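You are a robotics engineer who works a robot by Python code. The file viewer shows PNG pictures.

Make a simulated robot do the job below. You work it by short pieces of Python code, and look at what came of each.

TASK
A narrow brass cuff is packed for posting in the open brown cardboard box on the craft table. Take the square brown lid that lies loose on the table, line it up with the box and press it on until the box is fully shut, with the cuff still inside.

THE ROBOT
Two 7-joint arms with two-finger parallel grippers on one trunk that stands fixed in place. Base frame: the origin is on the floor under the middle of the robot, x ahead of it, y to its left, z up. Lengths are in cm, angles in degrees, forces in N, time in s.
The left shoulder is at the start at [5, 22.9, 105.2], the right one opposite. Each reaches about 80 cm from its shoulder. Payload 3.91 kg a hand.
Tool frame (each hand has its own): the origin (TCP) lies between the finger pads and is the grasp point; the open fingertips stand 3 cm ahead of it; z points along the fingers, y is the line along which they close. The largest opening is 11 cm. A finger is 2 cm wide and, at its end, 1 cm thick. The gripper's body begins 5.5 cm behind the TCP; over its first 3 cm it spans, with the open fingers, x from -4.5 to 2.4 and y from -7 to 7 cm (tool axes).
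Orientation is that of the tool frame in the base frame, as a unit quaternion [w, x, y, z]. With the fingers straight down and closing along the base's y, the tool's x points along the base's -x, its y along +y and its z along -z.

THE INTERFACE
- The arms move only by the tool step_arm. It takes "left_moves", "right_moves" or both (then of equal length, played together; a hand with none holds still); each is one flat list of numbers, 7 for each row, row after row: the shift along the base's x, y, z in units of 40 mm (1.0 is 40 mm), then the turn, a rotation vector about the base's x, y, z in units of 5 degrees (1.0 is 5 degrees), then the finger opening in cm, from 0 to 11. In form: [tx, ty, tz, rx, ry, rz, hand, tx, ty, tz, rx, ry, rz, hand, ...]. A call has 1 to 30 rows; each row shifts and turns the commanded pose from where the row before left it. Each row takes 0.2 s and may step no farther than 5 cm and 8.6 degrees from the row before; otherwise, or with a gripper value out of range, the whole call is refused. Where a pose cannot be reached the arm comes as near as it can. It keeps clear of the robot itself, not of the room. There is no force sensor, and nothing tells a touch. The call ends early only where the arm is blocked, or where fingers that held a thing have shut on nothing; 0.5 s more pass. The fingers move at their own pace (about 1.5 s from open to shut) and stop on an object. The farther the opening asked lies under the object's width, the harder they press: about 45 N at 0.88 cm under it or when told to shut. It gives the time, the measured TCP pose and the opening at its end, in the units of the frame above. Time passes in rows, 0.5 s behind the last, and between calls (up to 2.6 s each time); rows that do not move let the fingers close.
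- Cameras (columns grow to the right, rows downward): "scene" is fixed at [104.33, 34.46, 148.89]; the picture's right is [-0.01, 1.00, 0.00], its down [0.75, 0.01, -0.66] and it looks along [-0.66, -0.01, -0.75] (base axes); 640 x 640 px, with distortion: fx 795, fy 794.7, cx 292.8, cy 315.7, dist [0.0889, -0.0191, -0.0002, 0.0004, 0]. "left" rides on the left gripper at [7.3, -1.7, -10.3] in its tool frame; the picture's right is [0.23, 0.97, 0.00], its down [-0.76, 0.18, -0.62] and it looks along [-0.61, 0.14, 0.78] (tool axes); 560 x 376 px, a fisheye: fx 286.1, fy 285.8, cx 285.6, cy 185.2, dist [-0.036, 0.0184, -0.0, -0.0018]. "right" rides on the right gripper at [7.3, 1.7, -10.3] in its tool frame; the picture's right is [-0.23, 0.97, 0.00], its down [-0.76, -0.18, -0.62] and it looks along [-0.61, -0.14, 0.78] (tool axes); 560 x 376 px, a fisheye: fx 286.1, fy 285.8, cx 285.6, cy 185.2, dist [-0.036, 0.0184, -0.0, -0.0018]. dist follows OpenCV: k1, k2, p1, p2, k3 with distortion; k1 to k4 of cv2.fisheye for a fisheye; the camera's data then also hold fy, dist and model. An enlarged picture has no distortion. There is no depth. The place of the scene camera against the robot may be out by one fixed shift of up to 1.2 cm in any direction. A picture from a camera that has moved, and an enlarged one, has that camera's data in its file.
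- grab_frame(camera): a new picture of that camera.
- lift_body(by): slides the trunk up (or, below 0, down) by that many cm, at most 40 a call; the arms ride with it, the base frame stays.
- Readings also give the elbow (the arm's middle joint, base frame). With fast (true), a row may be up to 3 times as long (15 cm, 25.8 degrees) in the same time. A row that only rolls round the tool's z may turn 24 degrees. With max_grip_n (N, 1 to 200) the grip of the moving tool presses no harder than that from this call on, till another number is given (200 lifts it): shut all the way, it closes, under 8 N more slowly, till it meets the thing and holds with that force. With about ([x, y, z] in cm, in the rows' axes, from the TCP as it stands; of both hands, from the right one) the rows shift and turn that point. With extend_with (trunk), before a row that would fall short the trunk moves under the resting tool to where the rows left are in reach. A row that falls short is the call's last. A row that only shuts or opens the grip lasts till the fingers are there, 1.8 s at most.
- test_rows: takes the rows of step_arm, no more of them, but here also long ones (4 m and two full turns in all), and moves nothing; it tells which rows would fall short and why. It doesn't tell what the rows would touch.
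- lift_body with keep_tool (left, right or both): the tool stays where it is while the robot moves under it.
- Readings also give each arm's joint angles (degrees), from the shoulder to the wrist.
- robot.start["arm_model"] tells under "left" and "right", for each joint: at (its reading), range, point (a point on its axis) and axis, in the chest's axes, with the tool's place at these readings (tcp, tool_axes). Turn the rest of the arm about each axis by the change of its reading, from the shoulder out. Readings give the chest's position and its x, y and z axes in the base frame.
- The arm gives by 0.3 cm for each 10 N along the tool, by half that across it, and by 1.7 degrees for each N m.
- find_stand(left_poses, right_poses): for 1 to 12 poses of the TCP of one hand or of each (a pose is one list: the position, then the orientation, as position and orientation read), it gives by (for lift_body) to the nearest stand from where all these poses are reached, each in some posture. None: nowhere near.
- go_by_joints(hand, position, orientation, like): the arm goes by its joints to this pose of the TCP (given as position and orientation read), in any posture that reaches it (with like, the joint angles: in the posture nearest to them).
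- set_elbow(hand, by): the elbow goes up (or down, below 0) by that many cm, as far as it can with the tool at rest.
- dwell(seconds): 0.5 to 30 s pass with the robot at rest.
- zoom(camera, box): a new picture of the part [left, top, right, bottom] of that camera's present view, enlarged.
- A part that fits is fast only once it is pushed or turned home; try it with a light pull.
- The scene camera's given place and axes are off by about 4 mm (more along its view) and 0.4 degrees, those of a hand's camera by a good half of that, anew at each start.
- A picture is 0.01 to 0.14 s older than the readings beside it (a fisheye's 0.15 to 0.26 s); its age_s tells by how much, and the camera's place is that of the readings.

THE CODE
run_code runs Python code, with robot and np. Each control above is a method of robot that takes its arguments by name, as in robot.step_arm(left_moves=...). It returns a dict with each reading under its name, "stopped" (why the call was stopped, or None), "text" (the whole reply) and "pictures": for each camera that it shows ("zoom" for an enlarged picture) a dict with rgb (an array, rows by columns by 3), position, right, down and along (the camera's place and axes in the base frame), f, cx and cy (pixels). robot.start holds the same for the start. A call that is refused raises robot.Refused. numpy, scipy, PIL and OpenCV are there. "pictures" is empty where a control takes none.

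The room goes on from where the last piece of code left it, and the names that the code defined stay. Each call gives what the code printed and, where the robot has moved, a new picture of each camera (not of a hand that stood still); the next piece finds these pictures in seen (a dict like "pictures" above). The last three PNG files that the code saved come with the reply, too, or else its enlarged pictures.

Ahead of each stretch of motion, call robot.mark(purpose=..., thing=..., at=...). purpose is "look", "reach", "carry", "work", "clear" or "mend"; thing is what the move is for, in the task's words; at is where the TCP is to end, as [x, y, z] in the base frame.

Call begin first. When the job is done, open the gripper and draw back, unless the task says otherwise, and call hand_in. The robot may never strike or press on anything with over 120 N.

Request:
begin()

```text
The code runs in /workdir/runs/start0.
clock: 0.0
left_position: [38.17, 44.16, 101.91]
left_orientation: [0.0, 0.0, 1.0, 0.0]
left_width: 10.98
left_joint angles: [-9.6, 113.8, 19.6, 99.6, 114.7, -94.4, 16.7]
left_elbow: [9.12, 51.05, 117.87]
right_position: [41.0, 6.77, 98.16]
right_orientation: [0.0, 0.0, 1.0, 0.0]
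right_width: 11.0
right_joint angles: [93.6, 0.8, -72.4, 83.6, -88.3, 107.9, -96.4]
right_elbow: [35.77, -21.18, 107.64]
trunk travel left (down, up): [-27.2, 23.1]
chest position: [-0.03, -0.03, 105.1]
chest axes: [[1.0, 0.0, 0.0], [0.0, 1.0, 0.0], [0.0, 0.0, 1.0]]
at 0 s; pictures: scene, right, left
```

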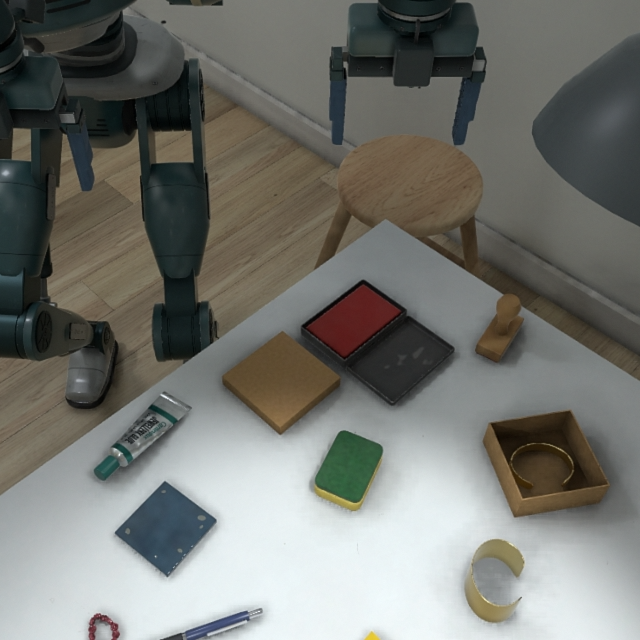

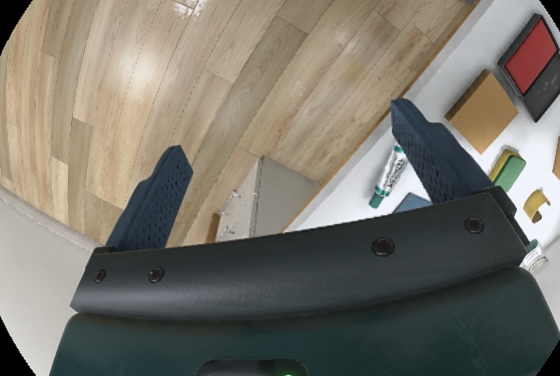

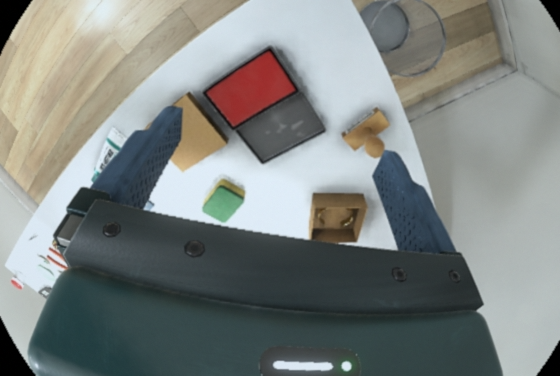

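```python
print(robot.start.keys())
print(robot.start['text'])
print(robot.start['arm_model'])
for k,p in robot.start['pictures'].items():
    print(k,{a:b for a,b in p.items() if a!='rgb'})
z1=robot.zoom(camera='scene',box=[210,315,350,455])
z2=robot.zoom(camera='scene',box=[470,390,620,540])
for z in (z1,z2):
    print({a:b for a,b in z['pictures']['zoom'].items() if a!='rgb'}, z['pictures']['zoom']['rgb'].shape)
```

```text
dict_keys(['stopped', 'text', 'clock', 'left_position', 'left_orientation', 'left_width', 'left_joint angles', 'left_elbow', 'right_position', 'right_orientation', 'right_width', 'right_joint angles', 'right_elbow', 'trunk travel left (down, up)', 'chest position', 'chest axes', 'pictures', 'arm_model'])
clock: 0.0
left_position: [38.17, 44.16, 101.91]
left_orientation: [0.0, 0.0, 1.0, 0.0]
left_width: 10.98
left_joint angles: [-9.6, 113.8, 19.6, 99.6, 114.7, -94.4, 16.7]
left_elbow: [9.12, 51.05, 117.87]
right_position: [41.0, 6.77, 98.16]
right_orientation: [0.0, 0.0, 1.0, 0.0]
right_width: 11.0
right_joint angles: [93.6, 0.8, -72.4, 83.6, -88.3, 107.9, -96.4]
right_elbow: [35.77, -21.18, 107.64]
trunk travel left (down, up): [-27.2, 23.1]
chest position: [-0.03, -0.03, 105.1]
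chest axes: [[1.0, 0.0, 0.0], [0.0, 1.0, 0.0], [0.0, 0.0, 1.0]]
{'left': {'at': [-9.62, 113.75, 19.59, 99.65, 114.66, -94.37, 16.73], 'range': [[-66.0, 170.0], [-23.0, 147.0], [-147.0, 147.0], [2.0, 144.0], [-164.0, 164.0], [-115.0, 115.0], [-172.0, 172.0]], 'point': [[5.0, 16.46, 0.0], [5.0, 22.9, 0.0], [5.63, 31.41, 3.69], [9.05, 51.0, 12.6], [18.68, 50.01, 14.17], [38.16, 44.17, 15.73], [38.16, 44.17, 10.23]], 'axis': [[0.0, -1.0, 0.0], [0.9859, 0.0, -0.1672], [-0.0673, -0.9153, -0.3971], [0.1864, 0.3795, -0.9062], [-0.955, 0.2865, -0.0765], [-0.2874, -0.9578, 0.0003], [-0.0002, 0.0003, 1.0]], 'slides': [False, False, False, False, False, False, False], 'tcp': [38.16, 44.16, -3.27], 'tool_axes': [[-1.0, -0.0005, -0.0002], [-0.0005, 1.0, -0.0003], [0.0002, -0.0003, -1.0]]}, 'right': {'at': [93.6, 0.83, -72.37, 83.59, -88.29, 107.94, -96.42], 'range': [[-66.0, 170.0], [-23.0, 147.0], [-147.0, 147.0], [2.0, 144.0], [-164.0, 164.0], [-115.0, 115.0], [-172.0, 172.0]], 'point': [[5.0, -16.46, 0.0], [5.0, -22.9, 0.0], [14.28, -23.04, 0.58], [35.93, -21.44, 2.55], [38.93, -12.61, 5.57], [41.1, 6.67, 11.85], [41.1, 6.68, 6.35]], 'axis': [[0.0, -1.0, 0.0], [0.0627, 0.0, -0.998], [0.9979, -0.0145, 0.0627], [-0.0642, -0.3028, 0.9509], [0.1063, 0.9454, 0.3082], [-0.9937, 0.1118, -0.0001], [0.0001, 0.0002, -1.0]], 'slides': [False, False, False, False, False, False, False], 'tcp': [41.1, 6.68, -7.15], 'tool_axes': [[-1.0, -0.0001, -0.0001], [-0.0001, 1.0, 0.0002], [0.0001, 0.0002, -1.0]]}}
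scene {'position': array([104.33,  34.46, 148.89]), 'right': array([-0.0114,  0.9999,  0.    ]), 'down': array([ 0.7542,  0.0086, -0.6566]), 'along': array([-0.6565, -0.0075, -0.7543]), 'f': 795.0, 'cx': 292.8, 'cy': 315.7, 'fy': 794.7, 'dist': array([ 0.0889, -0.0191, -0.0002,  0.0004,  0.    ]), 'model': 'radial', 'age_s': 0.115}
right {'position': array([ 33.84,   8.37, 108.28]), 'right': array([0.2259, 0.9742, 0.0011]), 'down': array([ 0.7612, -0.1771,  0.624 ]), 'along': array([ 0.608 , -0.1401, -0.7815]), 'f': 286.1, 'cx': 285.6, 'cy': 185.2, 'fy': 285.8, 'dist': array([-0.036 ,  0.0184, -0.    , -0.0018]), 'model': 'fisheye', 'age_s': 0.179}
left {'position': array([ 30.83,  42.56, 112.14]), 'right': array([-2.277e-01,  9.737e-01, -6.000e-04]), 'down': array([0.7629, 0.1788, 0.6214]), 'along': array([ 0.6052,  0.141 , -0.7835]), 'f': 286.1, 'cx': 285.6, 'cy': 185.2, 'fy': 285.8, 'dist': array([-0.036 ,  0.0184, -0.    , -0.0018]), 'model': 'fisheye', 'age_s': 0.226}
{'position': array([104.33,  34.46, 148.89]), 'right': array([-0.0114,  0.9999,  0.    ]), 'down': array([ 0.7542,  0.0086, -0.6566]), 'along': array([-0.6565, -0.0075, -0.7543]), 'f': 3635.9, 'cx': 378.2, 'cy': 3.7, 'age_s': 0.115} (640, 640, 3)
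{'position': array([104.33,  34.46, 148.89]), 'right': array([-0.0114,  0.9999,  0.    ]), 'down': array([ 0.7542,  0.0086, -0.6566]), 'along': array([-0.6565, -0.0075, -0.7543]), 'f': 3421.7, 'cx': -750.8, 'cy': -315.5, 'age_s': 0.115} (640, 640, 3)
at 0 s; pictures: 002_zoom.png, 003_zoom.png
```

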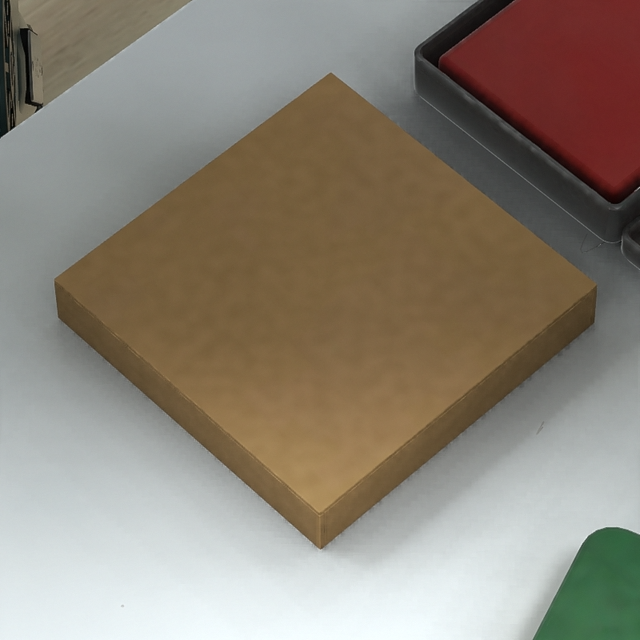

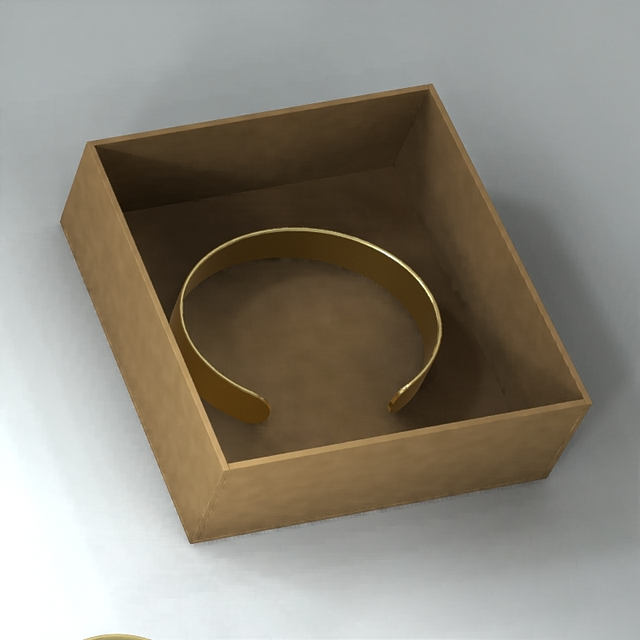

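```python
z3=robot.zoom(camera='left',box=[150,80,250,180])
z4=robot.zoom(camera='left',box=[295,175,380,260])
z5=robot.zoom(camera='right',box=[430,55,535,160])
for z in (z3,z4,z5):
    print({a:b for a,b in z['pictures']['zoom'].items() if a!='rgb'}, z['pictures']['zoom']['rgb'].shape)
```

```text
{'position': array([ 30.83,  42.56, 112.14]), 'right': array([-2.277e-01,  9.737e-01, -6.000e-04]), 'down': array([0.7629, 0.1788, 0.6214]), 'along': array([ 0.6052,  0.141 , -0.7835]), 'f': 1324.2, 'cx': 725.7, 'cy': 573.9, 'age_s': 0.226} (560, 560, 3)
{'position': array([ 30.83,  42.56, 112.14]), 'right': array([-2.277e-01,  9.737e-01, -6.000e-04]), 'down': array([0.7629, 0.1788, 0.6214]), 'along': array([ 0.6052,  0.141 , -0.7835]), 'f': 1745.9, 'cx': -57.5, 'cy': 68.0, 'age_s': 0.226} (560, 560, 3)
{'position': array([ 33.84,   8.37, 108.28]), 'right': array([0.2259, 0.9742, 0.0011]), 'down': array([ 0.7612, -0.1771,  0.624 ]), 'along': array([ 0.608 , -0.1401, -0.7815]), 'f': 674.7, 'cx': -377.8, 'cy': 557.9, 'age_s': 0.179} (560, 560, 3)
at 0 s; pictures: 004_zoom.png, 005_zoom.png, 006_zoom.png
```

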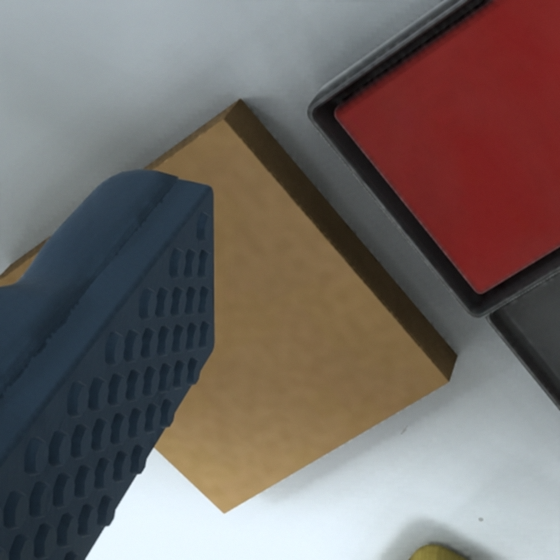

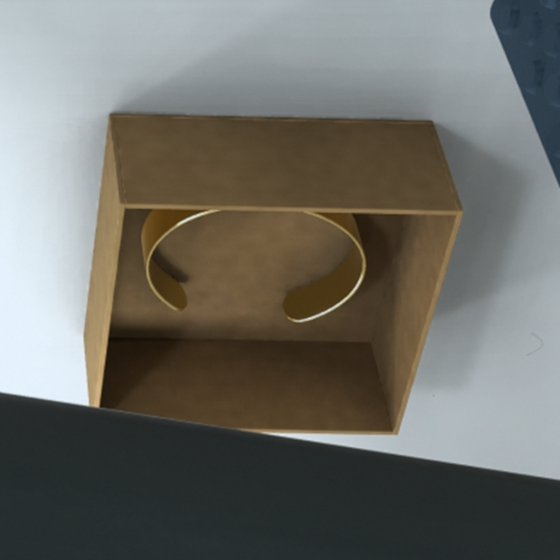

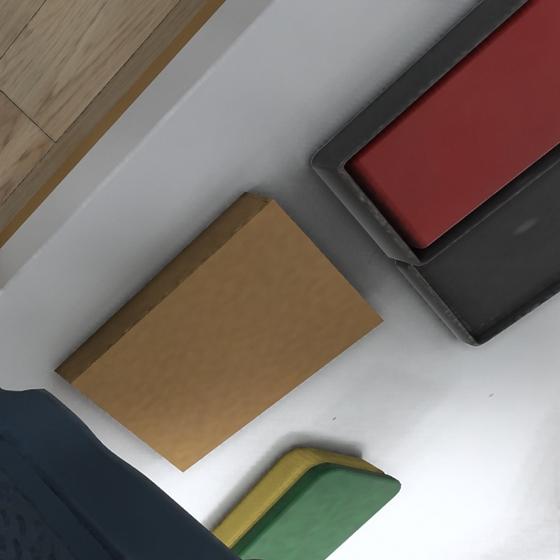

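```python
from scipy.optimize import least_squares
from scipy.spatial.transform import Rotation as Rot
import cv2
from PIL import Image
Z=lambda z:z['pictures']['zoom']
def ray(c,u,v):
    d=c['right']*(u-c['cx'])/c['f']+c['down']*(v-c['cy'])/c['f']+c['along']
    return d/np.linalg.norm(d)
def proj(c,P,dp=np.zeros(3),dr=np.zeros(3)):
    R=Rot.from_rotvec(dr).as_matrix()
    d=np.asarray(P)-c['position']-dp
    a=d@(R@c['along'])
    return np.stack([c['cx']+c['f']*(d@(R@c['right']))/a,c['cy']+c['f']*(d@(R@c['down']))/a],-1)
def tri(obs):
    A=np.zeros((3,3));b=np.zeros(3)
    for c,u,v in obs:
        d=ray(c,u,v);M=np.eye(3)-np.outer(d,d);A+=M;b+=M@c['position']
    P=np.linalg.solve(A,b)
    return P,[np.linalg.norm(np.cross(P-c['position'],ray(c,u,v))).round(2) for c,u,v in obs]
c1,c2,c3,c4,c5=map(Z,(z1,z2,z3,z4,z5))
lidobs={'At':[(c1,331,72),(c3,225,118),(c5,272,199)],'Bt':[(c1,596,286),(c3,449,381),(c5,383,320)],'Ct':[(c1,322,515),(c3,226,513),(c5,183,472)],'Dt':[(c1,55,284),(c5,72,385)],
'Ab':[(c3,241,98),(c5,246,192)],'Bb':[(c1,595,321),(c3,457,356)],'Db':[(c1,58,318),(c5,54,371)],'Cb':[(c1,321,549)]}
boxobs={'At':[(c2,88,142),(c4,120,204)],'Bt':[(c2,432,84),(c4,463,211)],'Ct':[(c2,591,403),(c4,397,434)],'Dt':[(c2,225,470)],
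'Ab':[(c2,61,222),(c4,110,114)],'Bb':[(c4,432,121)],'Cb':[(c2,548,477)],'Db':[(c2,192,543),(c4,84,337)]}
for nm,o in (('lid',lidobs),('box',boxobs)):
    for k,v in o.items():
        if len(v)>1: print(nm,k,*tri(v))
SG={'A':(-1,-1),'B':(-1,1),'C':(1,1),'D':(1,-1)}
def corner(k,x,y,yaw,s,z0,h):
    a,b=SG[k[0]];t=np.radians(yaw)
    return np.array([x+s/2*(a*np.cos(t)-b*np.sin(t)),y+s/2*(a*np.sin(t)+b*np.cos(t)),z0+(h if k[1]=='t' else 0)])
camid={id(c1):0,id(c2):0,id(c3):1,id(c4):1,id(c5):2}
def res(p):
    r=[];zt=p[0];e=p[11:].reshape(3,6)
    for o,q in ((lidobs,p[1:6]),(boxobs,p[6:11])):
        for k,v in o.items():
            P=corner(k,q[0],q[1],q[2],q[3],zt,q[4])
            for c,u,w in v:
                i=camid[id(c)]
                r+=list((proj(c,P,e[i,:3],np.radians(e[i,3:]))-[u,w])/1.2)
    r+=list(e[0,:3]/0.7)+list(e[0,3:]/0.3)
    for i in (1,2): r+=list(e[i,:3]/0.18)+list(e[i,3:]/0.2)
    return np.array(r)
s=least_squares(res,np.r_[75,52,33,-45,9,1.5,62,56,13,8.5,3.5,np.zeros(18)])
np.set_printoptions(precision=3,suppress=True,linewidth=150)
print(s.x[:11],s.x[11:].reshape(3,6),np.abs(s.fun).max())
print(np.sqrt(np.diag(np.linalg.inv(s.jac.T@s.jac)))[:11])
```

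```text
lid At [45.27679094 32.62604487 78.23219233] [np.float64(0.11), np.float64(0.17), np.float64(0.13)]
lid Bt [51.78821569 39.11804525 78.19845905] [np.float64(0.01), np.float64(0.07), np.float64(0.07)]
lid Ct [58.34557244 32.67257536 78.10156362] [np.float64(0.04), np.float64(0.05), np.float64(0.02)]
lid Dt [51.86164907 26.07669552 78.21113598] [np.float64(0.03), np.float64(0.03)]
lid Ab [45.3833804  32.68072905 76.56360161] [np.float64(0.08), np.float64(0.08)]
lid Bb [51.80887107 39.14250837 76.81113678] [np.float64(0.01), np.float64(0.01)]
lid Db [51.78377878 26.01438164 76.68762733] [np.float64(0.01), np.float64(0.01)]
box At [58.78066111 53.78183069 80.14862432] [np.float64(0.16), np.float64(0.16)]
box Bt [57.07092857 62.28266645 80.14684306] [np.float64(0.22), np.float64(0.22)]
box Ct [65.61264999 64.05476018 80.01636951] [np.float64(0.22), np.float64(0.22)]
box Ab [58.78990313 53.7820932  76.62928459] [np.float64(0.15), np.float64(0.15)]
box Db [67.33017649 55.55050292 76.53877564] [np.float64(0.17), np.float64(0.17)]
[ 76.285  52.125  32.622 -44.861   9.259   1.49   62.509  59.064  11.605   8.733   3.519] [[-0.291 -0.049 -0.197  0.012 -0.424 -0.061]
 [-0.156  0.016  0.207  0.075 -0.053  0.058]
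 [ 0.175 -0.013 -0.194 -0.071 -0.022 -0.15 ]] 1.7629897365599354
[0.268 0.18  0.155 0.157 0.058 0.029 0.233 0.258 0.169 0.057 0.036]
at 0 s; pictures: none, as the robot has not moved
```

```python
R0=Rot.from_quat([0,1,0,0])  # xyzw: fingers down
def ori(yaw,tilt):
    return Rot.from_euler('z',yaw,degrees=True)*Rot.from_euler('y',-tilt,degrees=True)*R0
def wxyz(R):
    q=R.as_quat();return [float(q[3]),float(q[0]),float(q[1]),float(q[2])]
def fromw(q): return Rot.from_quat([q[1],q[2],q[3],q[0]])
print(ori(0,30).as_matrix())
def longrow(p0,Ra,p1,Rb,w):
    return list((np.array(p1)-p0)/4)+list(np.degrees((Rb*Ra.inv()).as_rotvec())/5)+[w]
p0=np.array(robot.start['left_position'])
for tilt in (0,20,25,30,35):
    Rg=ori(-44.9,tilt);Rb=ori(11.6,tilt)
    pg=np.array([52.1,32.6,77.2])-2.5*Rg.as_matrix()[:,2]
    pb=np.array([62.5,59.06,79.4])-2.5*Rb.as_matrix()[:,2]
    rows=longrow(p0,R0,pg+[0,0,7],Rg,11)+longrow(pg+[0,0,7],Rg,pg,Rg,11)+longrow(pg,Rg,pg+[0,0,8],Rg,11)+longrow(pg+[0,0,8],Rg,pb+[0,0,5],Rb,11)+longrow(pb+[0,0,5],Rb,pb-[0,0,1],Rb,11)
    r=robot.test_rows(left_moves=[float(x) for x in rows])
    print(tilt,r['text'])
za=robot.zoom(camera='scene',box=[315,0,495,180])
zb=robot.zoom(camera='scene',box=[10,90,130,210])
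zc=robot.zoom(camera='left',box=[350,135,480,265])
```

```text
[[-0.866  0.     0.5  ]
 [ 0.     1.     0.   ]
 [-0.5    0.    -0.866]]
0 left hand would fall short: row 4, 5 (row 4: joint 1, 2 at its end (1 is at the shoulder); short by 12.3 cm and 24.0 degrees; no clear posture reaches the last pose from here; with extend_with the robot looks for a place from which the rows are in reach)
20 left hand would fall short: row 4, 5 (row 4: joint 1, 5 at its end (1 is at the shoulder); short by 3.5 cm and 7.0 degrees; the last pose is in reach with the trunk moved by -5.0 cm; with extend_with the robot looks for a place from which the rows are in reach)
25 left hand would fall short: row 4, 5 (row 4: joint 1, 5 at its end (1 is at the shoulder); short by 1.6 cm and 3.0 degrees; another posture of the arm reaches the last pose; with extend_with the robot looks for a place from which the rows are in reach)
30 left hand would fall short: row 5 (row 5: joint 1, 5 at its end (1 is at the shoulder); short by 5.1 cm and 0.0 degrees; another posture of the arm reaches the last pose; with extend_with the robot looks for a place from which the rows are in reach)
35 left hand would fall short: row 5 (row 5: joint 1, 5 at its end (1 is at the shoulder); short by 3.1 cm and 0.0 degrees; another posture of the arm reaches the last pose; with extend_with the robot looks for a place from which the rows are in reach)
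at 0 s; pictures: scene, 012_zoom.png, 013_zoom.png, 014_zoom.png
```

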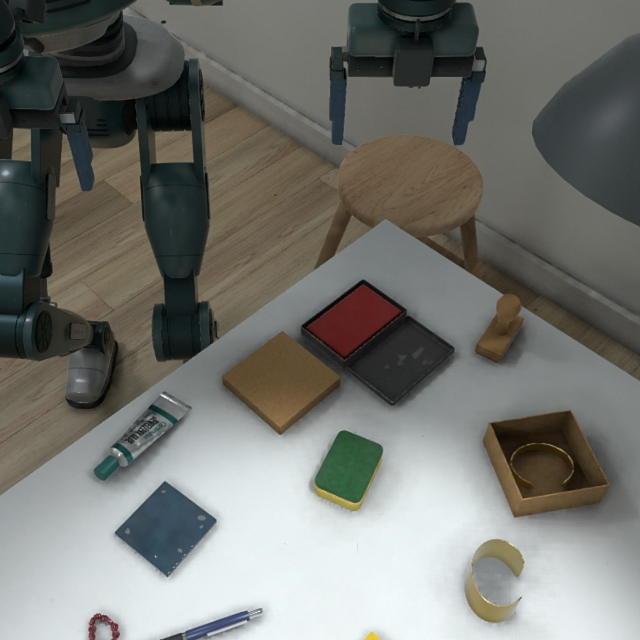

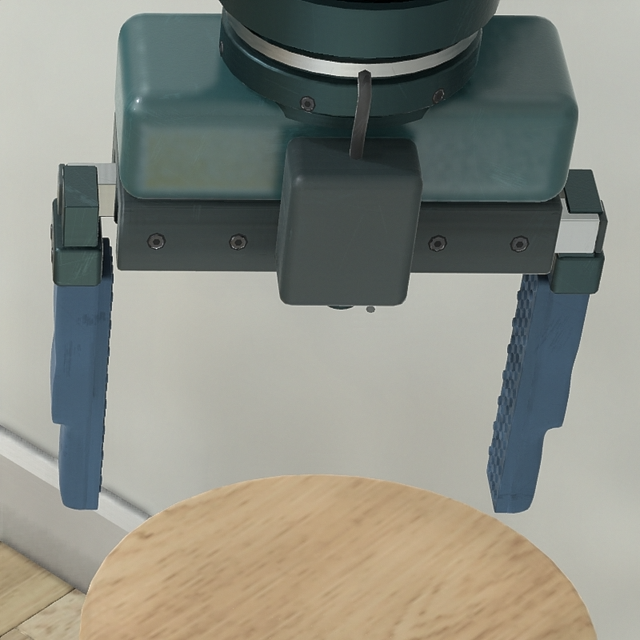

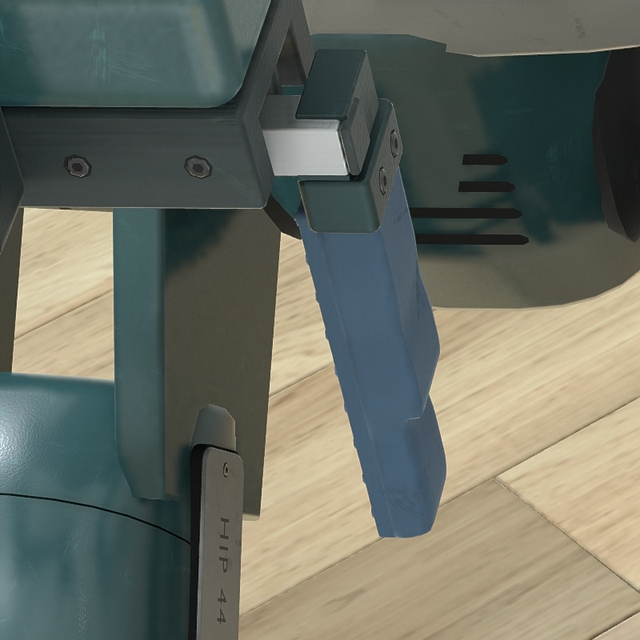

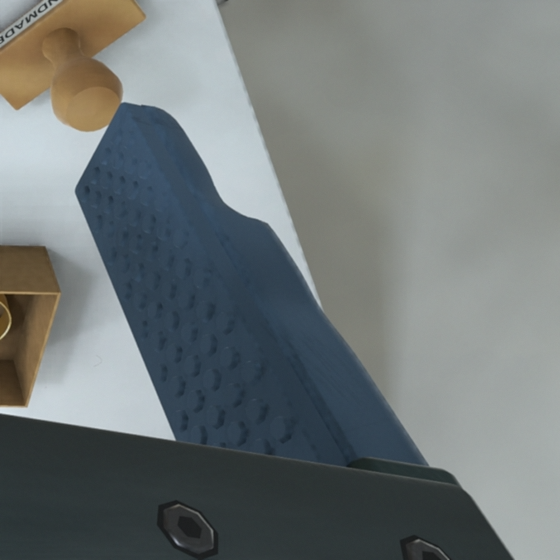

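```python
P0=robot.start['pictures']
def Kof(c): return np.array([[c['f'],0,c['cx']],[0,c.get('fy',c['f']),c['cy']],[0,0,1.]])
def rayfull(c,u,v):
    pt=np.array([[[u,v]]],float)
    if c.get('model')=='fisheye': x=cv2.fisheye.undistortPoints(pt,Kof(c),np.array(c['dist']))[0,0]
    elif c.get('model')=='radial': x=cv2.undistortPoints(pt,Kof(c),np.array(c['dist']))[0,0]
    else: x=[(u-c['cx'])/c['f'],(v-c['cy'])/c['f']]
    d=c['right']*x[0]+c['down']*x[1]+c['along'];return d/np.linalg.norm(d)
def projfull(c,P):
    d=np.asarray(P,float)-c['position'];x,y,z=d@c['right'],d@c['down'],d@c['along']
    if c.get('model')=='fisheye':
        r=np.hypot(x,y);th=np.arctan2(r,z);k=c['dist'];td=th*(1+k[0]*th**2+k[1]*th**4+k[2]*th**6+k[3]*th**8)
        return np.array([c['cx']+c['f']*td*x/r,c['cy']+c['fy']*td*y/r])
    if c.get('model')=='radial':
        return cv2.projectPoints(np.array([[x,y,z]]),np.zeros(3),np.zeros(3),Kof(c),np.array(c['dist']))[0][0,0]
    return np.array([c['cx']+c['f']*x/z,c['cy']+c['f']*y/z])
def onz(c,u,v,z):
    d=rayfull(c,u,v);return c['position']+d*(z-c['position'][2])/d[2]
ims=[]
for nm in ('left','right'):
    im=cv2.resize(P0[nm]['rgb'].copy(),None,fx=2,fy=2)
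    for z in range(60,140,5):
        for (u,v),col in (((535,130),(255,0,0)),((635,222),(0,255,0)),((635,38),(255,255,0))):
            P=onz(P0['scene'],u,v,z)
            if nm=='left' and z%10==0: print(z,(u,v),P)
            q=(projfull(P0[nm],P)*2).astype(int)
            cv2.circle(im,tuple(map(int,q)),3,col,-1);cv2.putText(im,str(z),tuple(map(int,q)),0,0.4,col)
    ims.append(im)
Image.fromarray(np.vstack(ims)).save('lamp.png')
for nm,(u,v),z in (('stamp top',(509,303),83),('stamp base',(497,362),76.4),('ink',(303,324),78),('ink',(364,281),78),('ink',(454,350),77),('ink',(393,404),77),('sponge',(345,431),79),('sponge',(382,447),79),('cuff2',(495,570),80)):
    print(nm,onz(P0['scene'],u,v,z))
def trif(obs):
    A=np.zeros((3,3));b=np.zeros(3)
    for c,u,v in obs:
        d=rayfull(c,u,v);M=np.eye(3)-np.outer(d,d);A+=M;b+=M@c['position']
    return np.linalg.solve(A,b)
print('stamp knob',trif([(P0['scene'],510,302),(P0['left'],375,148)]))
print('sponge',trif([(P0['scene'],349,466),(P0['left'],222,205)]))
```

```text
60 (535, 130) [-18.64   77.408  60.   ]
60 (635, 222) [ 6.191 88.817 60.   ]
60 (635, 38) [-49.569 103.067  60.   ]
70 (535, 130) [-4.806 72.577 70.   ]
70 (635, 222) [17.231 82.702 70.   ]
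70 (635, 38) [-32.256  95.349  70.   ]
80 (535, 130) [ 9.028 67.745 80.   ]
80 (635, 222) [28.272 76.587 80.   ]
80 (635, 38) [-14.942  87.631  80.   ]
90 (535, 130) [22.862 62.914 90.   ]
90 (635, 222) [39.312 70.472 90.   ]
90 (635, 38) [ 2.371 79.913 90.   ]
100 (535, 130) [ 36.696  58.082 100.   ]
100 (635, 222) [ 50.353  64.356 100.   ]
100 (635, 38) [ 19.685  72.194 100.   ]
110 (535, 130) [ 50.53  53.25 110.  ]
110 (635, 222) [ 61.393  58.241 110.   ]
110 (635, 38) [ 36.998  64.476 110.   ]
120 (535, 130) [ 64.364  48.419 120.   ]
120 (635, 222) [ 72.434  52.126 120.   ]
120 (635, 38) [ 54.312  56.758 120.   ]
130 (535, 130) [ 78.198  43.587 130.   ]
130 (635, 222) [ 83.474  46.011 130.   ]
130 (635, 38) [ 71.625  49.04  130.   ]
stamp top [44.848 57.708 83.   ]
stamp base [47.997 57.17  76.4  ]
ink [43.907 34.965 78.   ]
ink [36.883 42.43  78.   ]
ink [46.787 52.357 77.   ]
ink [54.408 44.816 77.   ]
sponge [59.232 39.335 79.   ]
sponge [61.087 43.026 79.   ]
cuff2 [74.143 52.081 80.   ]
stamp knob [45.081 57.396 83.25 ]
sponge [63.082 39.568 78.596]
at 0 s; pictures: lamp.png
```

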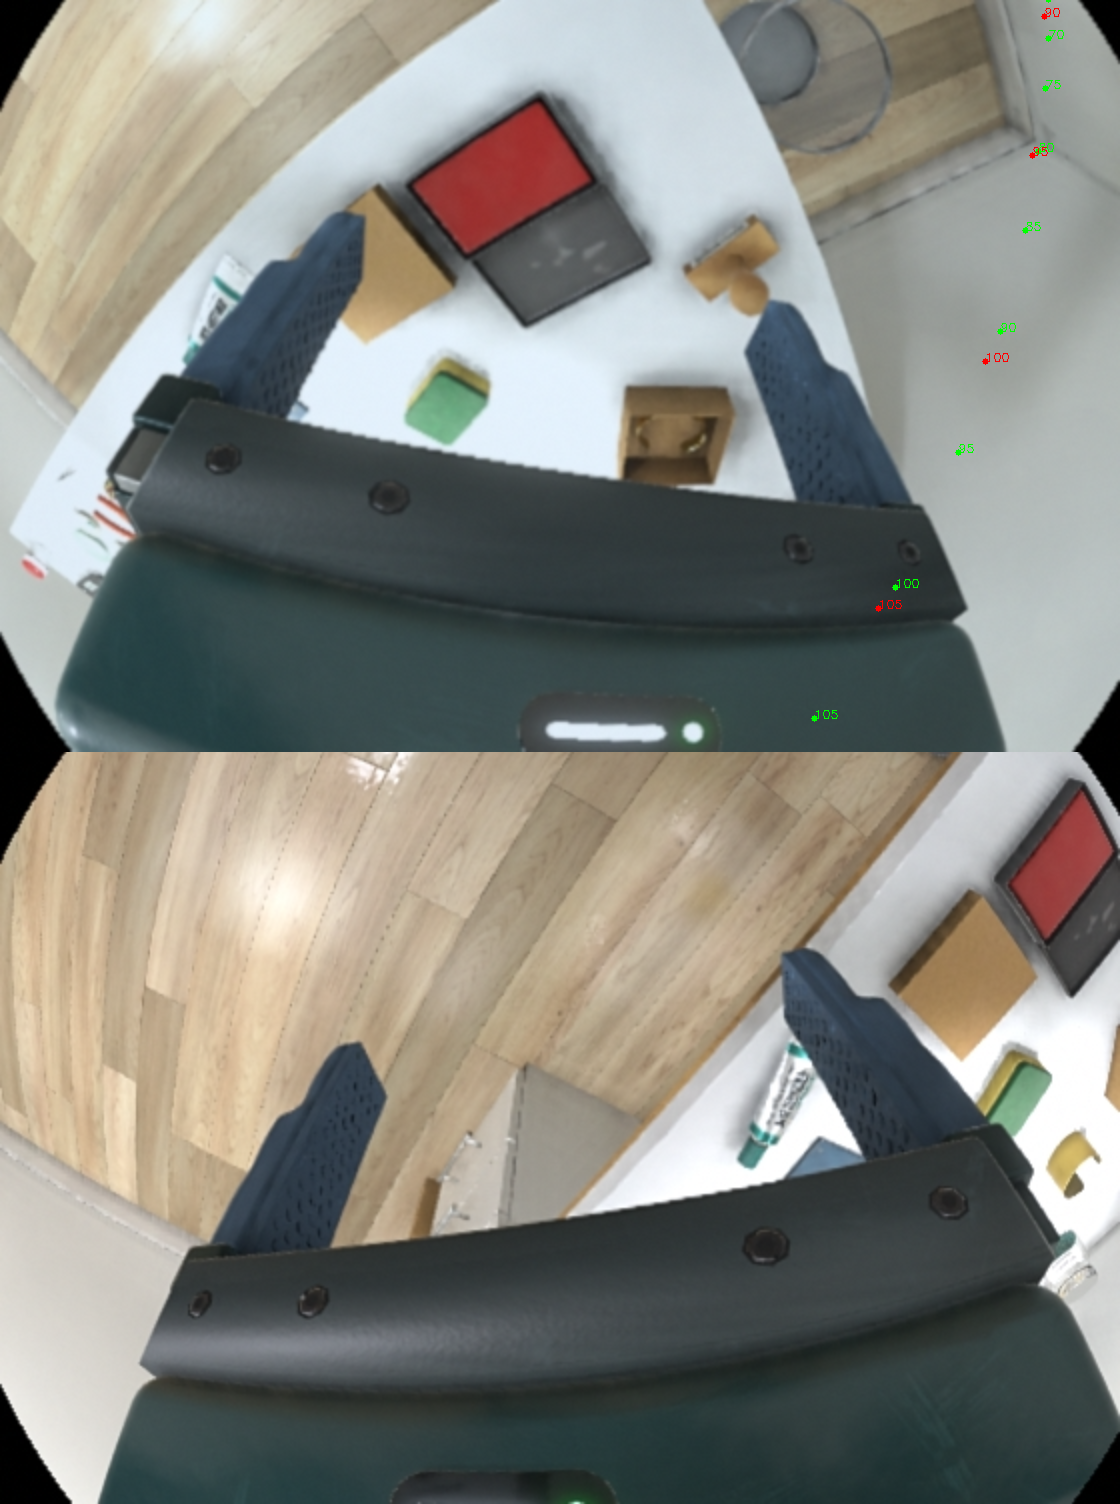

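```python
AM=robot.start['arm_model']['left']
at=np.array(AM['at']);rng=np.array(AM['range']);pts=np.array(AM['point']);axs=np.array(AM['axis']);axs/=np.linalg.norm(axs,axis=1)[:,None]
chest=np.array(robot.start['chest position'])
def fk(q,ch=chest):
    R=np.eye(3);t=np.zeros(3);J=[]
    for i in range(7):
        J.append(R@pts[i]+t+ch)
        Ri=Rot.from_rotvec(axs[i]*np.radians(q[i]-at[i])).as_matrix()
        t=t+R@(pts[i]-Ri@pts[i]);R=R@Ri
    return R@np.array(AM['tcp'])+t+ch,R@np.array(AM['tool_axes']).T,np.array(J)
def ik(p,R,q0,ez=None,ch=chest):
    def f(q):
        a,b,J=fk(q,ch)
        r=list(a-p)+list(np.degrees((Rot.from_matrix(b)*R.inv()).as_rotvec())*0.5)+list((q-q0)*0.0005)
        if ez is not None: r.append((J[3][2]-ez)*0.1)
        return r
    s=least_squares(f,np.clip(q0,rng[:,0]+1,rng[:,1]-1),bounds=(rng[:,0],rng[:,1]))
    return s.x,np.linalg.norm(s.fun[:6]),fk(s.x,ch)[2]
np.set_printoptions(precision=1)
for tilt in (25,30):
    Rg=ori(-44.9,tilt);Rb=ori(11.6,tilt)
    pg=np.array([52.1,32.6,77.2])-2.5*Rg.as_matrix()[:,2]
    pb=np.array([62.5,59.06,79.4])-2.5*Rb.as_matrix()[:,2]
    for nm,p,R in (('pre',pg+[0,0,6],Rg),('grasp',pg,Rg),('box',pb-[0,0,1],Rb)):
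        q=at.copy()
        for ez in (116,112,108,104,100,96):
            q,e,J=ik(p,R,q,ez)
            print(tilt,nm,ez,q,round(e,2),J[3],J[5])
np.set_printoptions(precision=3)
zl=robot.zoom(camera='scene',box=[440,20,640,240])
```

```text
25 pre 116 [-48.8 125.2  26.8  95.9 126.6 -39.8 -31.5] 0.0 [ 20.1  47.7 116. ] [ 45.7  39.  102.7]
25 pre 112 [-58.7 117.8  43.7  95.9 113.6 -47.8 -24.8] 0.0 [ 19.1  49.6 112. ] [ 45.7  39.  102.7]
25 pre 108 [-66.  115.   54.2  95.9 108.4 -51.9 -22.7] 0.01 [ 18.7  50.3 110. ] [ 45.7  39.  102.7]
25 pre 104 [-66.  114.9  54.2  95.9 108.4 -51.9 -22.7] 0.03 [ 18.7  50.3 109.9] [ 45.6  39.  102.7]
25 pre 100 [-66.  114.9  54.2  96.  108.4 -51.9 -22.7] 0.05 [ 18.7  50.3 109.9] [ 45.6  39.  102.7]
25 pre 96 [-66.  114.8  54.2  96.  108.3 -51.9 -22.7] 0.07 [ 18.7  50.3 109.9] [ 45.6  39.  102.7]
25 grasp 116 [-54.5 132.5  18.   93.9 140.7 -27.1 -43.1] 0.0 [ 23.5  45.3 116. ] [45.7 39.  96.7]
25 grasp 112 [-62.  123.   34.2  93.9 119.3 -35.4 -29.7] 0.0 [ 21.5  48.2 112. ] [45.7 39.  96.7]
25 grasp 108 [-66.  120.3  40.9  93.9 113.9 -38.6 -27. ] 0.01 [ 20.9  49.  110.5] [45.7 39.  96.7]
25 grasp 104 [-66.  120.2  41.   93.9 113.9 -38.6 -27. ] 0.03 [ 20.9  49.  110.5] [45.6 39.  96.7]
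25 grasp 100 [-66.  120.2  41.   94.  113.8 -38.6 -26.9] 0.05 [ 20.8  49.  110.5] [45.6 39.  96.7]
25 grasp 96 [-66.  120.1  41.   94.  113.7 -38.6 -26.9] 0.07 [ 20.8  49.  110.5] [45.6 39.  96.7]
25 box 116 [-66.  137.8   5.5  51.9 164.  -33.  -19. ] 3.16 [ 26.9  43.6 112.7] [50.8 55.5 99. ]
25 box 112 [-66.  137.8   5.5  51.9 164.  -33.  -19. ] 3.16 [ 26.9  43.6 112.7] [50.8 55.5 98.9]
25 box 108 [-66.  137.7   5.5  51.9 164.  -33.  -19. ] 3.16 [ 26.9  43.6 112.7] [50.8 55.5 98.9]
25 box 104 [-66.  137.7   5.5  51.9 164.  -33.  -19. ] 3.16 [ 26.9  43.6 112.7] [50.8 55.5 98.9]
25 box 100 [-66.  137.7   5.6  51.9 164.  -33.  -19.1] 3.16 [ 26.8  43.6 112.7] [50.8 55.5 98.9]
25 box 96 [-66.  137.7   5.6  51.9 164.  -33.  -19.1] 3.16 [ 26.8  43.6 112.7] [50.8 55.5 98.9]
30 pre 116 [-46.7 123.7  22.9  97.4 132.1 -34.2 -37.6] 0.0 [ 19.2  48.2 116. ] [ 44.5  40.2 101.8]
30 pre 112 [-56.1 115.9  39.3  97.4 117.3 -41.9 -29. ] 0.0 [ 18.   50.2 112. ] [ 44.5  40.2 101.8]
30 pre 108 [-66.  112.1  53.4  97.4 110.1 -47.1 -25.7] 0.01 [ 17.5  51.  109.4] [ 44.5  40.2 101.8]
30 pre 104 [-66.  112.   53.5  97.5 110.1 -47.1 -25.7] 0.03 [ 17.4  51.  109.3] [ 44.5  40.2 101.8]
30 pre 100 [-66.  112.   53.5  97.5 110.1 -47.1 -25.7] 0.04 [ 17.4  51.  109.3] [ 44.4  40.2 101.8]
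30 pre 96 [-66.  111.9  53.5  97.5 110.  -47.1 -25.7] 0.06 [ 17.4  51.  109.3] [ 44.4  40.2 101.8]
30 grasp 116 [-53.5 131.4  14.9  95.1 152.6 -22.3 -55.6] 0.0 [ 22.9  45.8 116. ] [44.5 40.2 95.8]
30 grasp 112 [-60.5 121.5  30.7  95.1 125.5 -29.7 -36.5] 0.0 [ 20.7  48.8 112. ] [44.5 40.2 95.8]
30 grasp 108 [-66.  117.6  40.   95.1 117.  -33.8 -31.7] 0.01 [ 19.8  49.7 110. ] [44.5 40.2 95.8]
30 grasp 104 [-66.  117.5  40.1  95.2 117.  -33.8 -31.6] 0.03 [ 19.7  49.8 110. ] [44.5 40.2 95.8]
30 grasp 100 [-66.  117.5  40.1  95.2 116.9 -33.9 -31.6] 0.05 [ 19.7  49.8 110. ] [44.4 40.2 95.8]
30 grasp 96 [-66.  117.4  40.1  95.3 116.8 -33.9 -31.6] 0.07 [ 19.7  49.8 110. ] [44.4 40.2 95.8]
30 box 116 [-66.  136.    6.9  54.  164.  -27.3 -20.5] 2.32 [ 26.3  44.2 112.4] [50.  55.6 97.9]
30 box 112 [-66.  136.    6.9  54.  164.  -27.3 -20.5] 2.32 [ 26.3  44.2 112.4] [50.  55.6 97.9]
30 box 108 [-66.  136.    6.9  54.  164.  -27.3 -20.6] 2.32 [ 26.3  44.2 112.4] [50.  55.6 97.9]
30 box 104 [-66.  135.9   7.   54.  164.  -27.3 -20.6] 2.32 [ 26.3  44.2 112.4] [50.  55.6 97.9]
30 box 100 [-66.  135.9   7.   54.  164.  -27.3 -20.6] 2.32 [ 26.3  44.3 112.4] [50.  55.6 97.9]
30 box 96 [-66.  135.9   7.   54.  164.  -27.3 -20.7] 2.32 [ 26.3  44.3 112.4] [50.  55.6 97.9]
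at 0 s; pictures: 016_zoom.png
```

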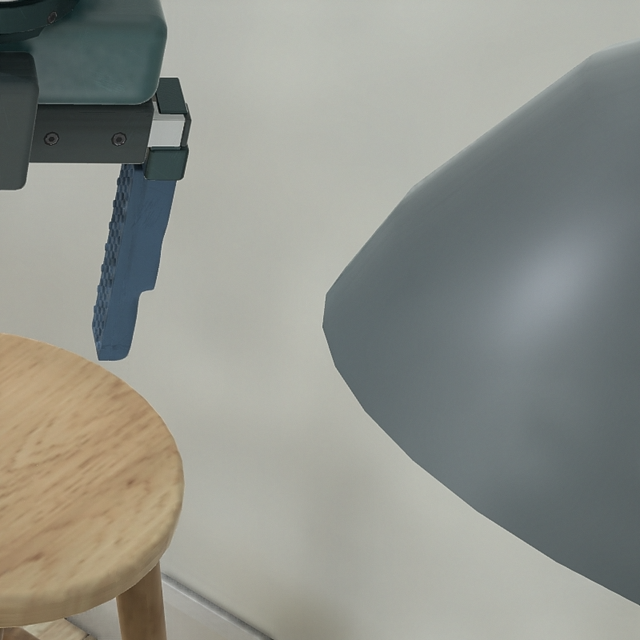

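```python
np.set_printoptions(precision=1)
for dz in (-10,-13):
  for tilt in (22,25):
    Rg=ori(-44.9,tilt);Rb=ori(11.6,tilt)
    pg=np.array([52.1,32.6,77.2])-2.5*Rg.as_matrix()[:,2]
    pb=np.array([62.5,59.06,79.4])-2.5*Rb.as_matrix()[:,2]
    for nm,p,R in (('grasp',pg,Rg),('overbox',pb+[0,0,4],Rb),('box',pb-[0,0,1],Rb)):
        q=at.copy()
        for ez in (118,115,112):
            q,e,J=ik(p,R,q,ez+dz,chest+[0,0,dz])
            print(dz,tilt,nm,ez,q,round(e,2),J[3],J[5])
np.set_printoptions(precision=3)
for tilt in (15,20,25):
    Rg=ori(-44.9,tilt);Rb=ori(11.6,tilt)
    pg=np.array([52.1,32.6,77.2])-2.5*Rg.as_matrix()[:,2]
    pb=np.array([62.5,59.06,79.4])-2.5*Rb.as_matrix()[:,2]
    print(tilt,robot.find_stand(left_poses=[list(map(float,pg))+wxyz(Rg),list(map(float,pb-[0,0,1]))+wxyz(Rb),list(map(float,pb+[0,0,5]))+wxyz(Rb)])['text'])
```

```text
-10 22 grasp 118 [-43.7 127.3  27.   94.8 127.9 -47.3 -29.6] 0.0 [ 19.7  47.  108. ] [46.4 38.3 97.1]
-10 22 grasp 115 [-50.2 121.6  38.8  94.8 118.4 -53.2 -24.6] 0.0 [ 19.3  48.6 105. ] [46.4 38.3 97.1]
-10 22 grasp 112 [-59.4 117.2  52.9  94.8 110.8 -59.1 -21.3] 0.0 [ 19.   49.7 102. ] [46.4 38.3 97.1]
-10 22 overbox 118 [-66.  142.6   9.6  24.6 164.  -64.9 -20.1] 0.52 [ 28.4  41.4 103.4] [ 54.1  57.1 103.3]
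-10 22 overbox 115 [-66.  142.6   9.6  24.6 164.  -64.9 -20.1] 0.52 [ 28.4  41.4 103.4] [ 54.1  57.1 103.3]
-10 22 overbox 112 [-66.  142.6   9.6  24.6 164.  -64.9 -20.1] 0.52 [ 28.4  41.4 103.4] [ 54.1  57.1 103.3]
-10 22 box 118 [-66.  141.    8.3  33.8 164.  -55.5 -19.5] 0.91 [ 28.   42.1 103.2] [53.7 56.9 98.4]
-10 22 box 115 [-66.  141.    8.3  33.8 164.  -55.5 -19.5] 0.91 [ 27.9  42.2 103.2] [53.7 56.9 98.4]
-10 22 box 112 [-66.  141.    8.3  33.8 164.  -55.5 -19.5] 0.91 [ 27.9  42.2 103.2] [53.7 56.9 98.4]
-10 25 grasp 118 [-42.1 126.3  24.7  96.  130.1 -44.  -32.1] 0.0 [ 19.1  47.3 108. ] [45.7 39.  96.7]
-10 25 grasp 115 [-48.4 120.5  36.3  96.  120.2 -49.7 -26.6] 0.0 [ 18.6  49.  105. ] [45.7 39.  96.7]
-10 25 grasp 112 [-57.6 115.8  50.3  96.  112.3 -55.6 -22.9] 0.0 [ 18.2  50.1 102. ] [45.7 39.  96.7]
-10 25 overbox 118 [-63.  141.5   8.4  30.  164.  -59.7 -20. ] 0.09 [ 27.7  41.9 104.4] [ 53.5  57.2 102.9]
-10 25 overbox 115 [-63.5 141.6   8.8  29.2 164.  -60.2 -20.2] 0.02 [ 27.8  41.9 104.2] [ 53.6  57.2 102.9]
-10 25 overbox 112 [-66.  136.6  31.2  29.  140.7 -62.8 -14.7] 0.01 [ 26.9  43.4 103. ] [ 53.6  57.2 102.9]
-10 25 box 118 [-66.  140.2   9.3  34.6 164.  -52.7 -20.2] 0.17 [ 27.7  42.5 103.1] [53.5 57.1 97.9]
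-10 25 box 115 [-66.  140.1   9.3  34.6 164.  -52.7 -20.2] 0.17 [ 27.7  42.5 103.1] [53.4 57.1 97.9]
-10 25 box 112 [-66.  140.1   9.3  34.6 164.  -52.7 -20.2] 0.17 [ 27.7  42.5 103.1] [53.4 57.1 97.9]
-13 22 grasp 118 [-42.  125.6  31.2  94.1 126.  -53.2 -27.7] 0.0 [ 18.9  47.5 105. ] [46.4 38.3 97.1]
-13 22 grasp 115 [-49.3 120.4  43.6  94.1 117.5 -59.  -23.4] 0.0 [ 18.7  48.9 102. ] [46.4 38.3 97.1]
-13 22 grasp 112 [-59.4 116.5  58.5  94.1 110.4 -64.8 -20.4] 0.0 [18.7 49.9 99. ] [46.4 38.3 97.1]
-13 22 overbox 118 [-66.  143.6  10.2  19.1 164.  -70.3 -20.5] 0.61 [ 28.8  41.  100.5] [ 54.   57.  103.2]
-13 22 overbox 115 [-66.  143.6  10.2  19.1 164.  -70.3 -20.5] 0.61 [ 28.8  41.  100.5] [ 54.   57.  103.2]
-13 22 overbox 112 [-66.  143.6  10.2  19.1 164.  -70.3 -20.5] 0.61 [ 28.8  41.  100.5] [ 54.   57.  103.2]
-13 22 box 118 [-66.  141.9   9.1  28.3 164.  -61.2 -19.8] 0.59 [ 28.2  41.7 100.3] [54.  57.1 98.3]
-13 22 box 115 [-66.  141.9   9.1  28.3 164.  -61.2 -19.8] 0.59 [ 28.2  41.7 100.3] [54.  57.1 98.3]
-13 22 box 112 [-66.  141.9   9.1  28.3 164.  -61.2 -19.9] 0.59 [ 28.2  41.7 100.3] [54.  57.1 98.3]
-13 25 grasp 118 [-40.2 124.5  28.6  95.4 128.  -49.8 -29.8] 0.0 [ 18.2  47.9 105. ] [45.7 39.  96.7]
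-13 25 grasp 115 [-47.3 119.1  40.9  95.4 119.2 -55.5 -25.1] 0.0 [ 17.9  49.3 102. ] [45.7 39.  96.7]
-13 25 grasp 112 [-57.5 115.   55.8  95.4 111.8 -61.3 -21.8] 0.0 [17.9 50.3 99. ] [45.7 39.  96.7]
-13 25 overbox 118 [-62.5 142.5   8.8  25.3 164.  -64.8 -20.3] 0.11 [ 27.9  41.5 101.8] [ 53.5  57.2 102.9]
-13 25 overbox 115 [-63.3 142.6   9.4  23.9 164.  -65.6 -20.4] 0.02 [ 28.   41.4 101.5] [ 53.6  57.2 102.9]
-13 25 overbox 112 [-66.  137.9  35.9  23.7 137.3 -68.3 -15.5] 0.01 [ 27.4  42.8 100.3] [ 53.6  57.2 102.9]
-13 25 box 118 [-64.  141.    8.6  32.2 164.  -56.8 -20. ] 0.1 [ 27.6  42.2 101. ] [53.5 57.2 97.9]
-13 25 box 115 [-64.4 141.    9.   31.5 164.  -57.2 -20.2] 0.03 [ 27.7  42.1 100.8] [53.6 57.2 97.9]
-13 25 box 112 [-66.  137.4  23.8  31.2 148.  -58.9 -16. ] 0.01 [27.  43.3 99.9] [53.6 57.2 97.9]
15 by: None
20 by: None
25 by: None
at 0 s; pictures: scene
```

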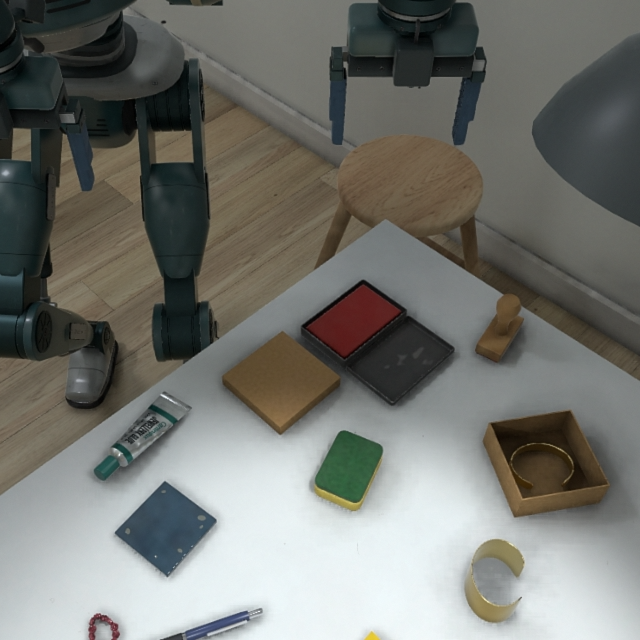

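```python
np.set_printoptions(precision=1)
for tilt in (28,30,33):
    Rg=ori(-44.9,tilt);Rb=ori(11.6,tilt)
    pg=np.array([52.1,32.6,77.2])-2.5*Rg.as_matrix()[:,2]
    pb=np.array([62.5,59.06,79.4])-2.5*Rb.as_matrix()[:,2]
    print(tilt,robot.find_stand(left_poses=[list(map(float,pg))+wxyz(Rg),list(map(float,pb-[0,0,1]))+wxyz(Rb),list(map(float,pb+[0,0,5]))+wxyz(Rb)])['text'])
tilt=30
Rg=ori(-44.9,tilt);Rb=ori(11.6,tilt)
pg=np.array([52.1,32.6,77.2])-2.5*Rg.as_matrix()[:,2]
pb=np.array([62.5,59.06,79.4])-2.5*Rb.as_matrix()[:,2]
rs=np.random.RandomState(0)
for nm,p,R,ezs in (('start',p0,R0,(112,105,98)),('pre',pg+[0,0,7],Rg,(108,102,96)),('box',pb-[0,0,1],Rb,(106,101,96))):
    for ez in ezs:
        sols=[]
        for k in range(25):
            q,e,J=ik(p,R,rs.uniform(rng[:,0],rng[:,1]),ez)
            if e<0.05 and abs(J[3][2]-ez)<0.3 and not any(np.abs(q-s_).max()<3 for s_ in sols):
                sols.append(q);print(nm,ez,q,J[3])
np.set_printoptions(precision=3)
```

```text
28 by: None
30 by: None
33 by: 0.0
start 112 [ 147.8   76.3 -128.    99.4  -74.9  106.4 -159. ] [ 10.7  52.6 112. ]
start 112 [ -31.5  103.8   51.1   99.4  105.3 -106.2   20.9] [ 10.7  52.6 112.1]
start 112 [102.2 -16.9  74.7  99.4  74.8 106.3  93.7] [ 34.4  15.7 112. ]
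start 112 [ 102.2  -16.9   74.7   99.4 -105.2 -106.3  -86.3] [ 34.4  15.7 112. ]
pre 108 [ 107.5   69.8 -116.1   97.5  -73.3   51.7  156. ] [ 17.1  51.3 108. ]
pre 108 [ 107.4   69.8 -115.9   97.6  106.6  -51.8  -24. ] [ 17.1  51.3 108. ]
pre 102 [ 71.9  70.6 -71.6  97.6  94.8 -63.8 -21.3] [ 16.6  51.5 102. ]
pre 102 [ 72.   70.6 -71.8  97.6 -85.2  63.7 158.7] [ 16.6  51.5 102. ]
pre 96 [ 46.6  63.5 -37.2  97.6  84.2 -76.2 -21.4] [16.9 50.1 96. ]
pre 96 [ 70.8 -21.6  70.1  97.6 136.4 115.   74.5] [33.1 13.2 96. ]
pre 96 [  70.8  -21.6   70.1   97.5  -43.6 -115.  -105.4] [33.1 13.2 96. ]
box 106 [  96.1   52.  -130.6   40.6  125.9  -41.    -9.4] [ 25.3  46.4 106. ]
box 106 [ 94.   19.6 124.5  40.6 -95.3 -50.5 -55.1] [ 33.6  34.8 106. ]
box 106 [  96.1   52.  -130.6   40.6  -54.1   41.   170.6] [ 25.3  46.4 106. ]
box 106 [ 94.1  19.7 124.6  40.6  84.6  50.4 124.9] [ 33.6  34.8 106. ]
box 101 [ 76.6  55.3 -81.4  40.6  89.1 -52.8  -4.3] [ 23.8  47.2 100.9]
box 101 [ 82.3  15.6  95.   40.7 116.2  62.5 127.5] [ 34.   33.1 101. ]
box 101 [ 82.3  15.6  94.8  40.6 -63.6 -62.5 -52.4] [ 34.   33.1 101. ]
box 96 [ 60.3  49.2 -35.6  40.7  58.5 -64.4  -8.3] [24.1 45.6 96. ]
box 96 [  60.2   49.1  -35.3   40.6 -121.7   64.5  171.7] [24.2 45.5 96. ]
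box 96 [ 70.   17.7  65.   40.6 -33.9 -71.8 -43.6] [32.5 34.  96. ]
box 96 [ 70.1  17.7  65.1  40.7 146.   71.8 136.3] [32.5 34.  96. ]
at 0 s; pictures: scene
```

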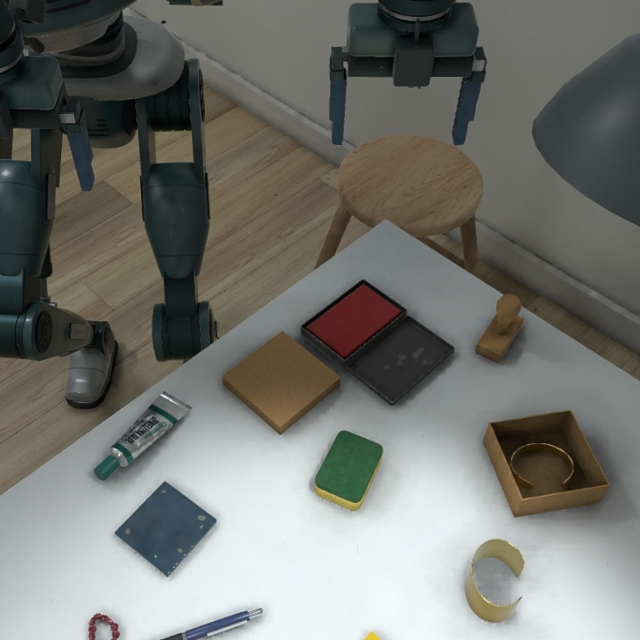

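```python
TILT=30
Rg=ori(-44.9,TILT)
fw=np.array([np.cos(np.radians(-44.9)),np.sin(np.radians(-44.9)),0])
pg=np.array([52.0,32.6,76.5+0.2+3.1])-1.1*fw
pre=pg+[0,0,6]-1.5*fw
qpre,e,J=ik(pre,Rg,np.array([72,70.6,-71.6,97.6,94.8,-63.8,-21.3]),102)
print(pre,qpre,e)
for t in np.linspace(0,1,11):
    a,b,J=fk(at+(qpre-at)*t);print(round(t,1),a,b[:,2],J[3],J[5])
```

```text
[50.158 34.435 85.8  ] [ 69.929  73.035 -70.765  98.969  95.39  -62.82  -22.595] 4.0309565939005735e-06
0.0 [ 38.13  44.13 101.83] [ 0. -0. -1.] [  9.02  50.97 117.7 ] [ 38.13  44.14 120.83]
0.1 [ 37.829  46.392 100.161] [ 0.056 -0.045 -0.997] [  7.252  51.932 115.823] [ 36.767  47.249 119.111]
0.2 [37.829 47.891 98.093] [ 0.109 -0.091 -0.99 ] [  6.042  52.708 113.662] [ 35.771  49.627 116.901]
0.3 [38.242 48.565 95.781] [ 0.157 -0.138 -0.978] [  5.433  53.292 111.351] [ 35.272  51.192 114.363]
0.4 [39.116 48.401 93.408] [ 0.199 -0.184 -0.962] [  5.44   53.677 109.033] [ 35.333  51.903 111.696]
0.5 [40.438 47.43  91.16 ] [ 0.236 -0.228 -0.945] [  6.044  53.863 106.851] [ 35.95   51.762 109.107]
0.6 [42.133 45.729 89.199] [ 0.268 -0.267 -0.926] [  7.196  53.851 104.937] [ 37.049  50.815 106.785]
0.7 [44.085 43.415 87.644] [ 0.294 -0.301 -0.907] [  8.816  53.645 103.411] [ 38.505  49.145 104.878]
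0.8 [46.158 40.64  86.56 ] [ 0.316 -0.328 -0.89 ] [ 10.803  53.256 102.369] [ 40.161  46.873 103.477]
0.9 [48.218 37.582 85.958] [ 0.335 -0.346 -0.876] [ 13.038  52.692 101.885] [ 41.854  44.149 102.612]
1.0 [50.158 34.435 85.8  ] [ 0.354 -0.353 -0.866] [ 15.389  51.966 102.   ] [ 43.436  41.142 102.257]
at 0 s; pictures: none, as the robot has not moved
```

```python
F=lambda v:[float(x) for x in v]
robot.mark(purpose='reach',thing='square brown lid',at=F(pg))
r=robot.go_by_joints(hand='left',position=F(pre),orientation=wxyz(Rg),like=F(qpre))
print(r['text'])
```

```text
clock: 3.0
left_position: [50.23, 34.37, 85.82]
left_orientation: [0.239, 0.37, 0.892, -0.098]
left_width: 10.98
left_joint angles: [67.8, 72.8, -68.3, 98.9, 94.8, -63.5, -22.7]
left_elbow: [15.36, 52.1, 101.71]
right_position: [41.0, 6.76, 98.17]
right_orientation: [0.0, 0.0, 1.0, 0.0]
right_width: 11.0
right_joint angles: [93.6, 0.8, -72.4, 83.6, -88.3, 108.0, -96.4]
right_elbow: [35.77, -21.18, 107.64]
trunk travel left (down, up): [-27.2, 23.1]
chest position: [-0.04, -0.03, 105.08]
chest axes: [[1.0, 0.0, 0.0001], [0.0, 1.0, 0.0], [-0.0001, 0.0, 1.0]]
at 3 s; pictures: scene, left
```

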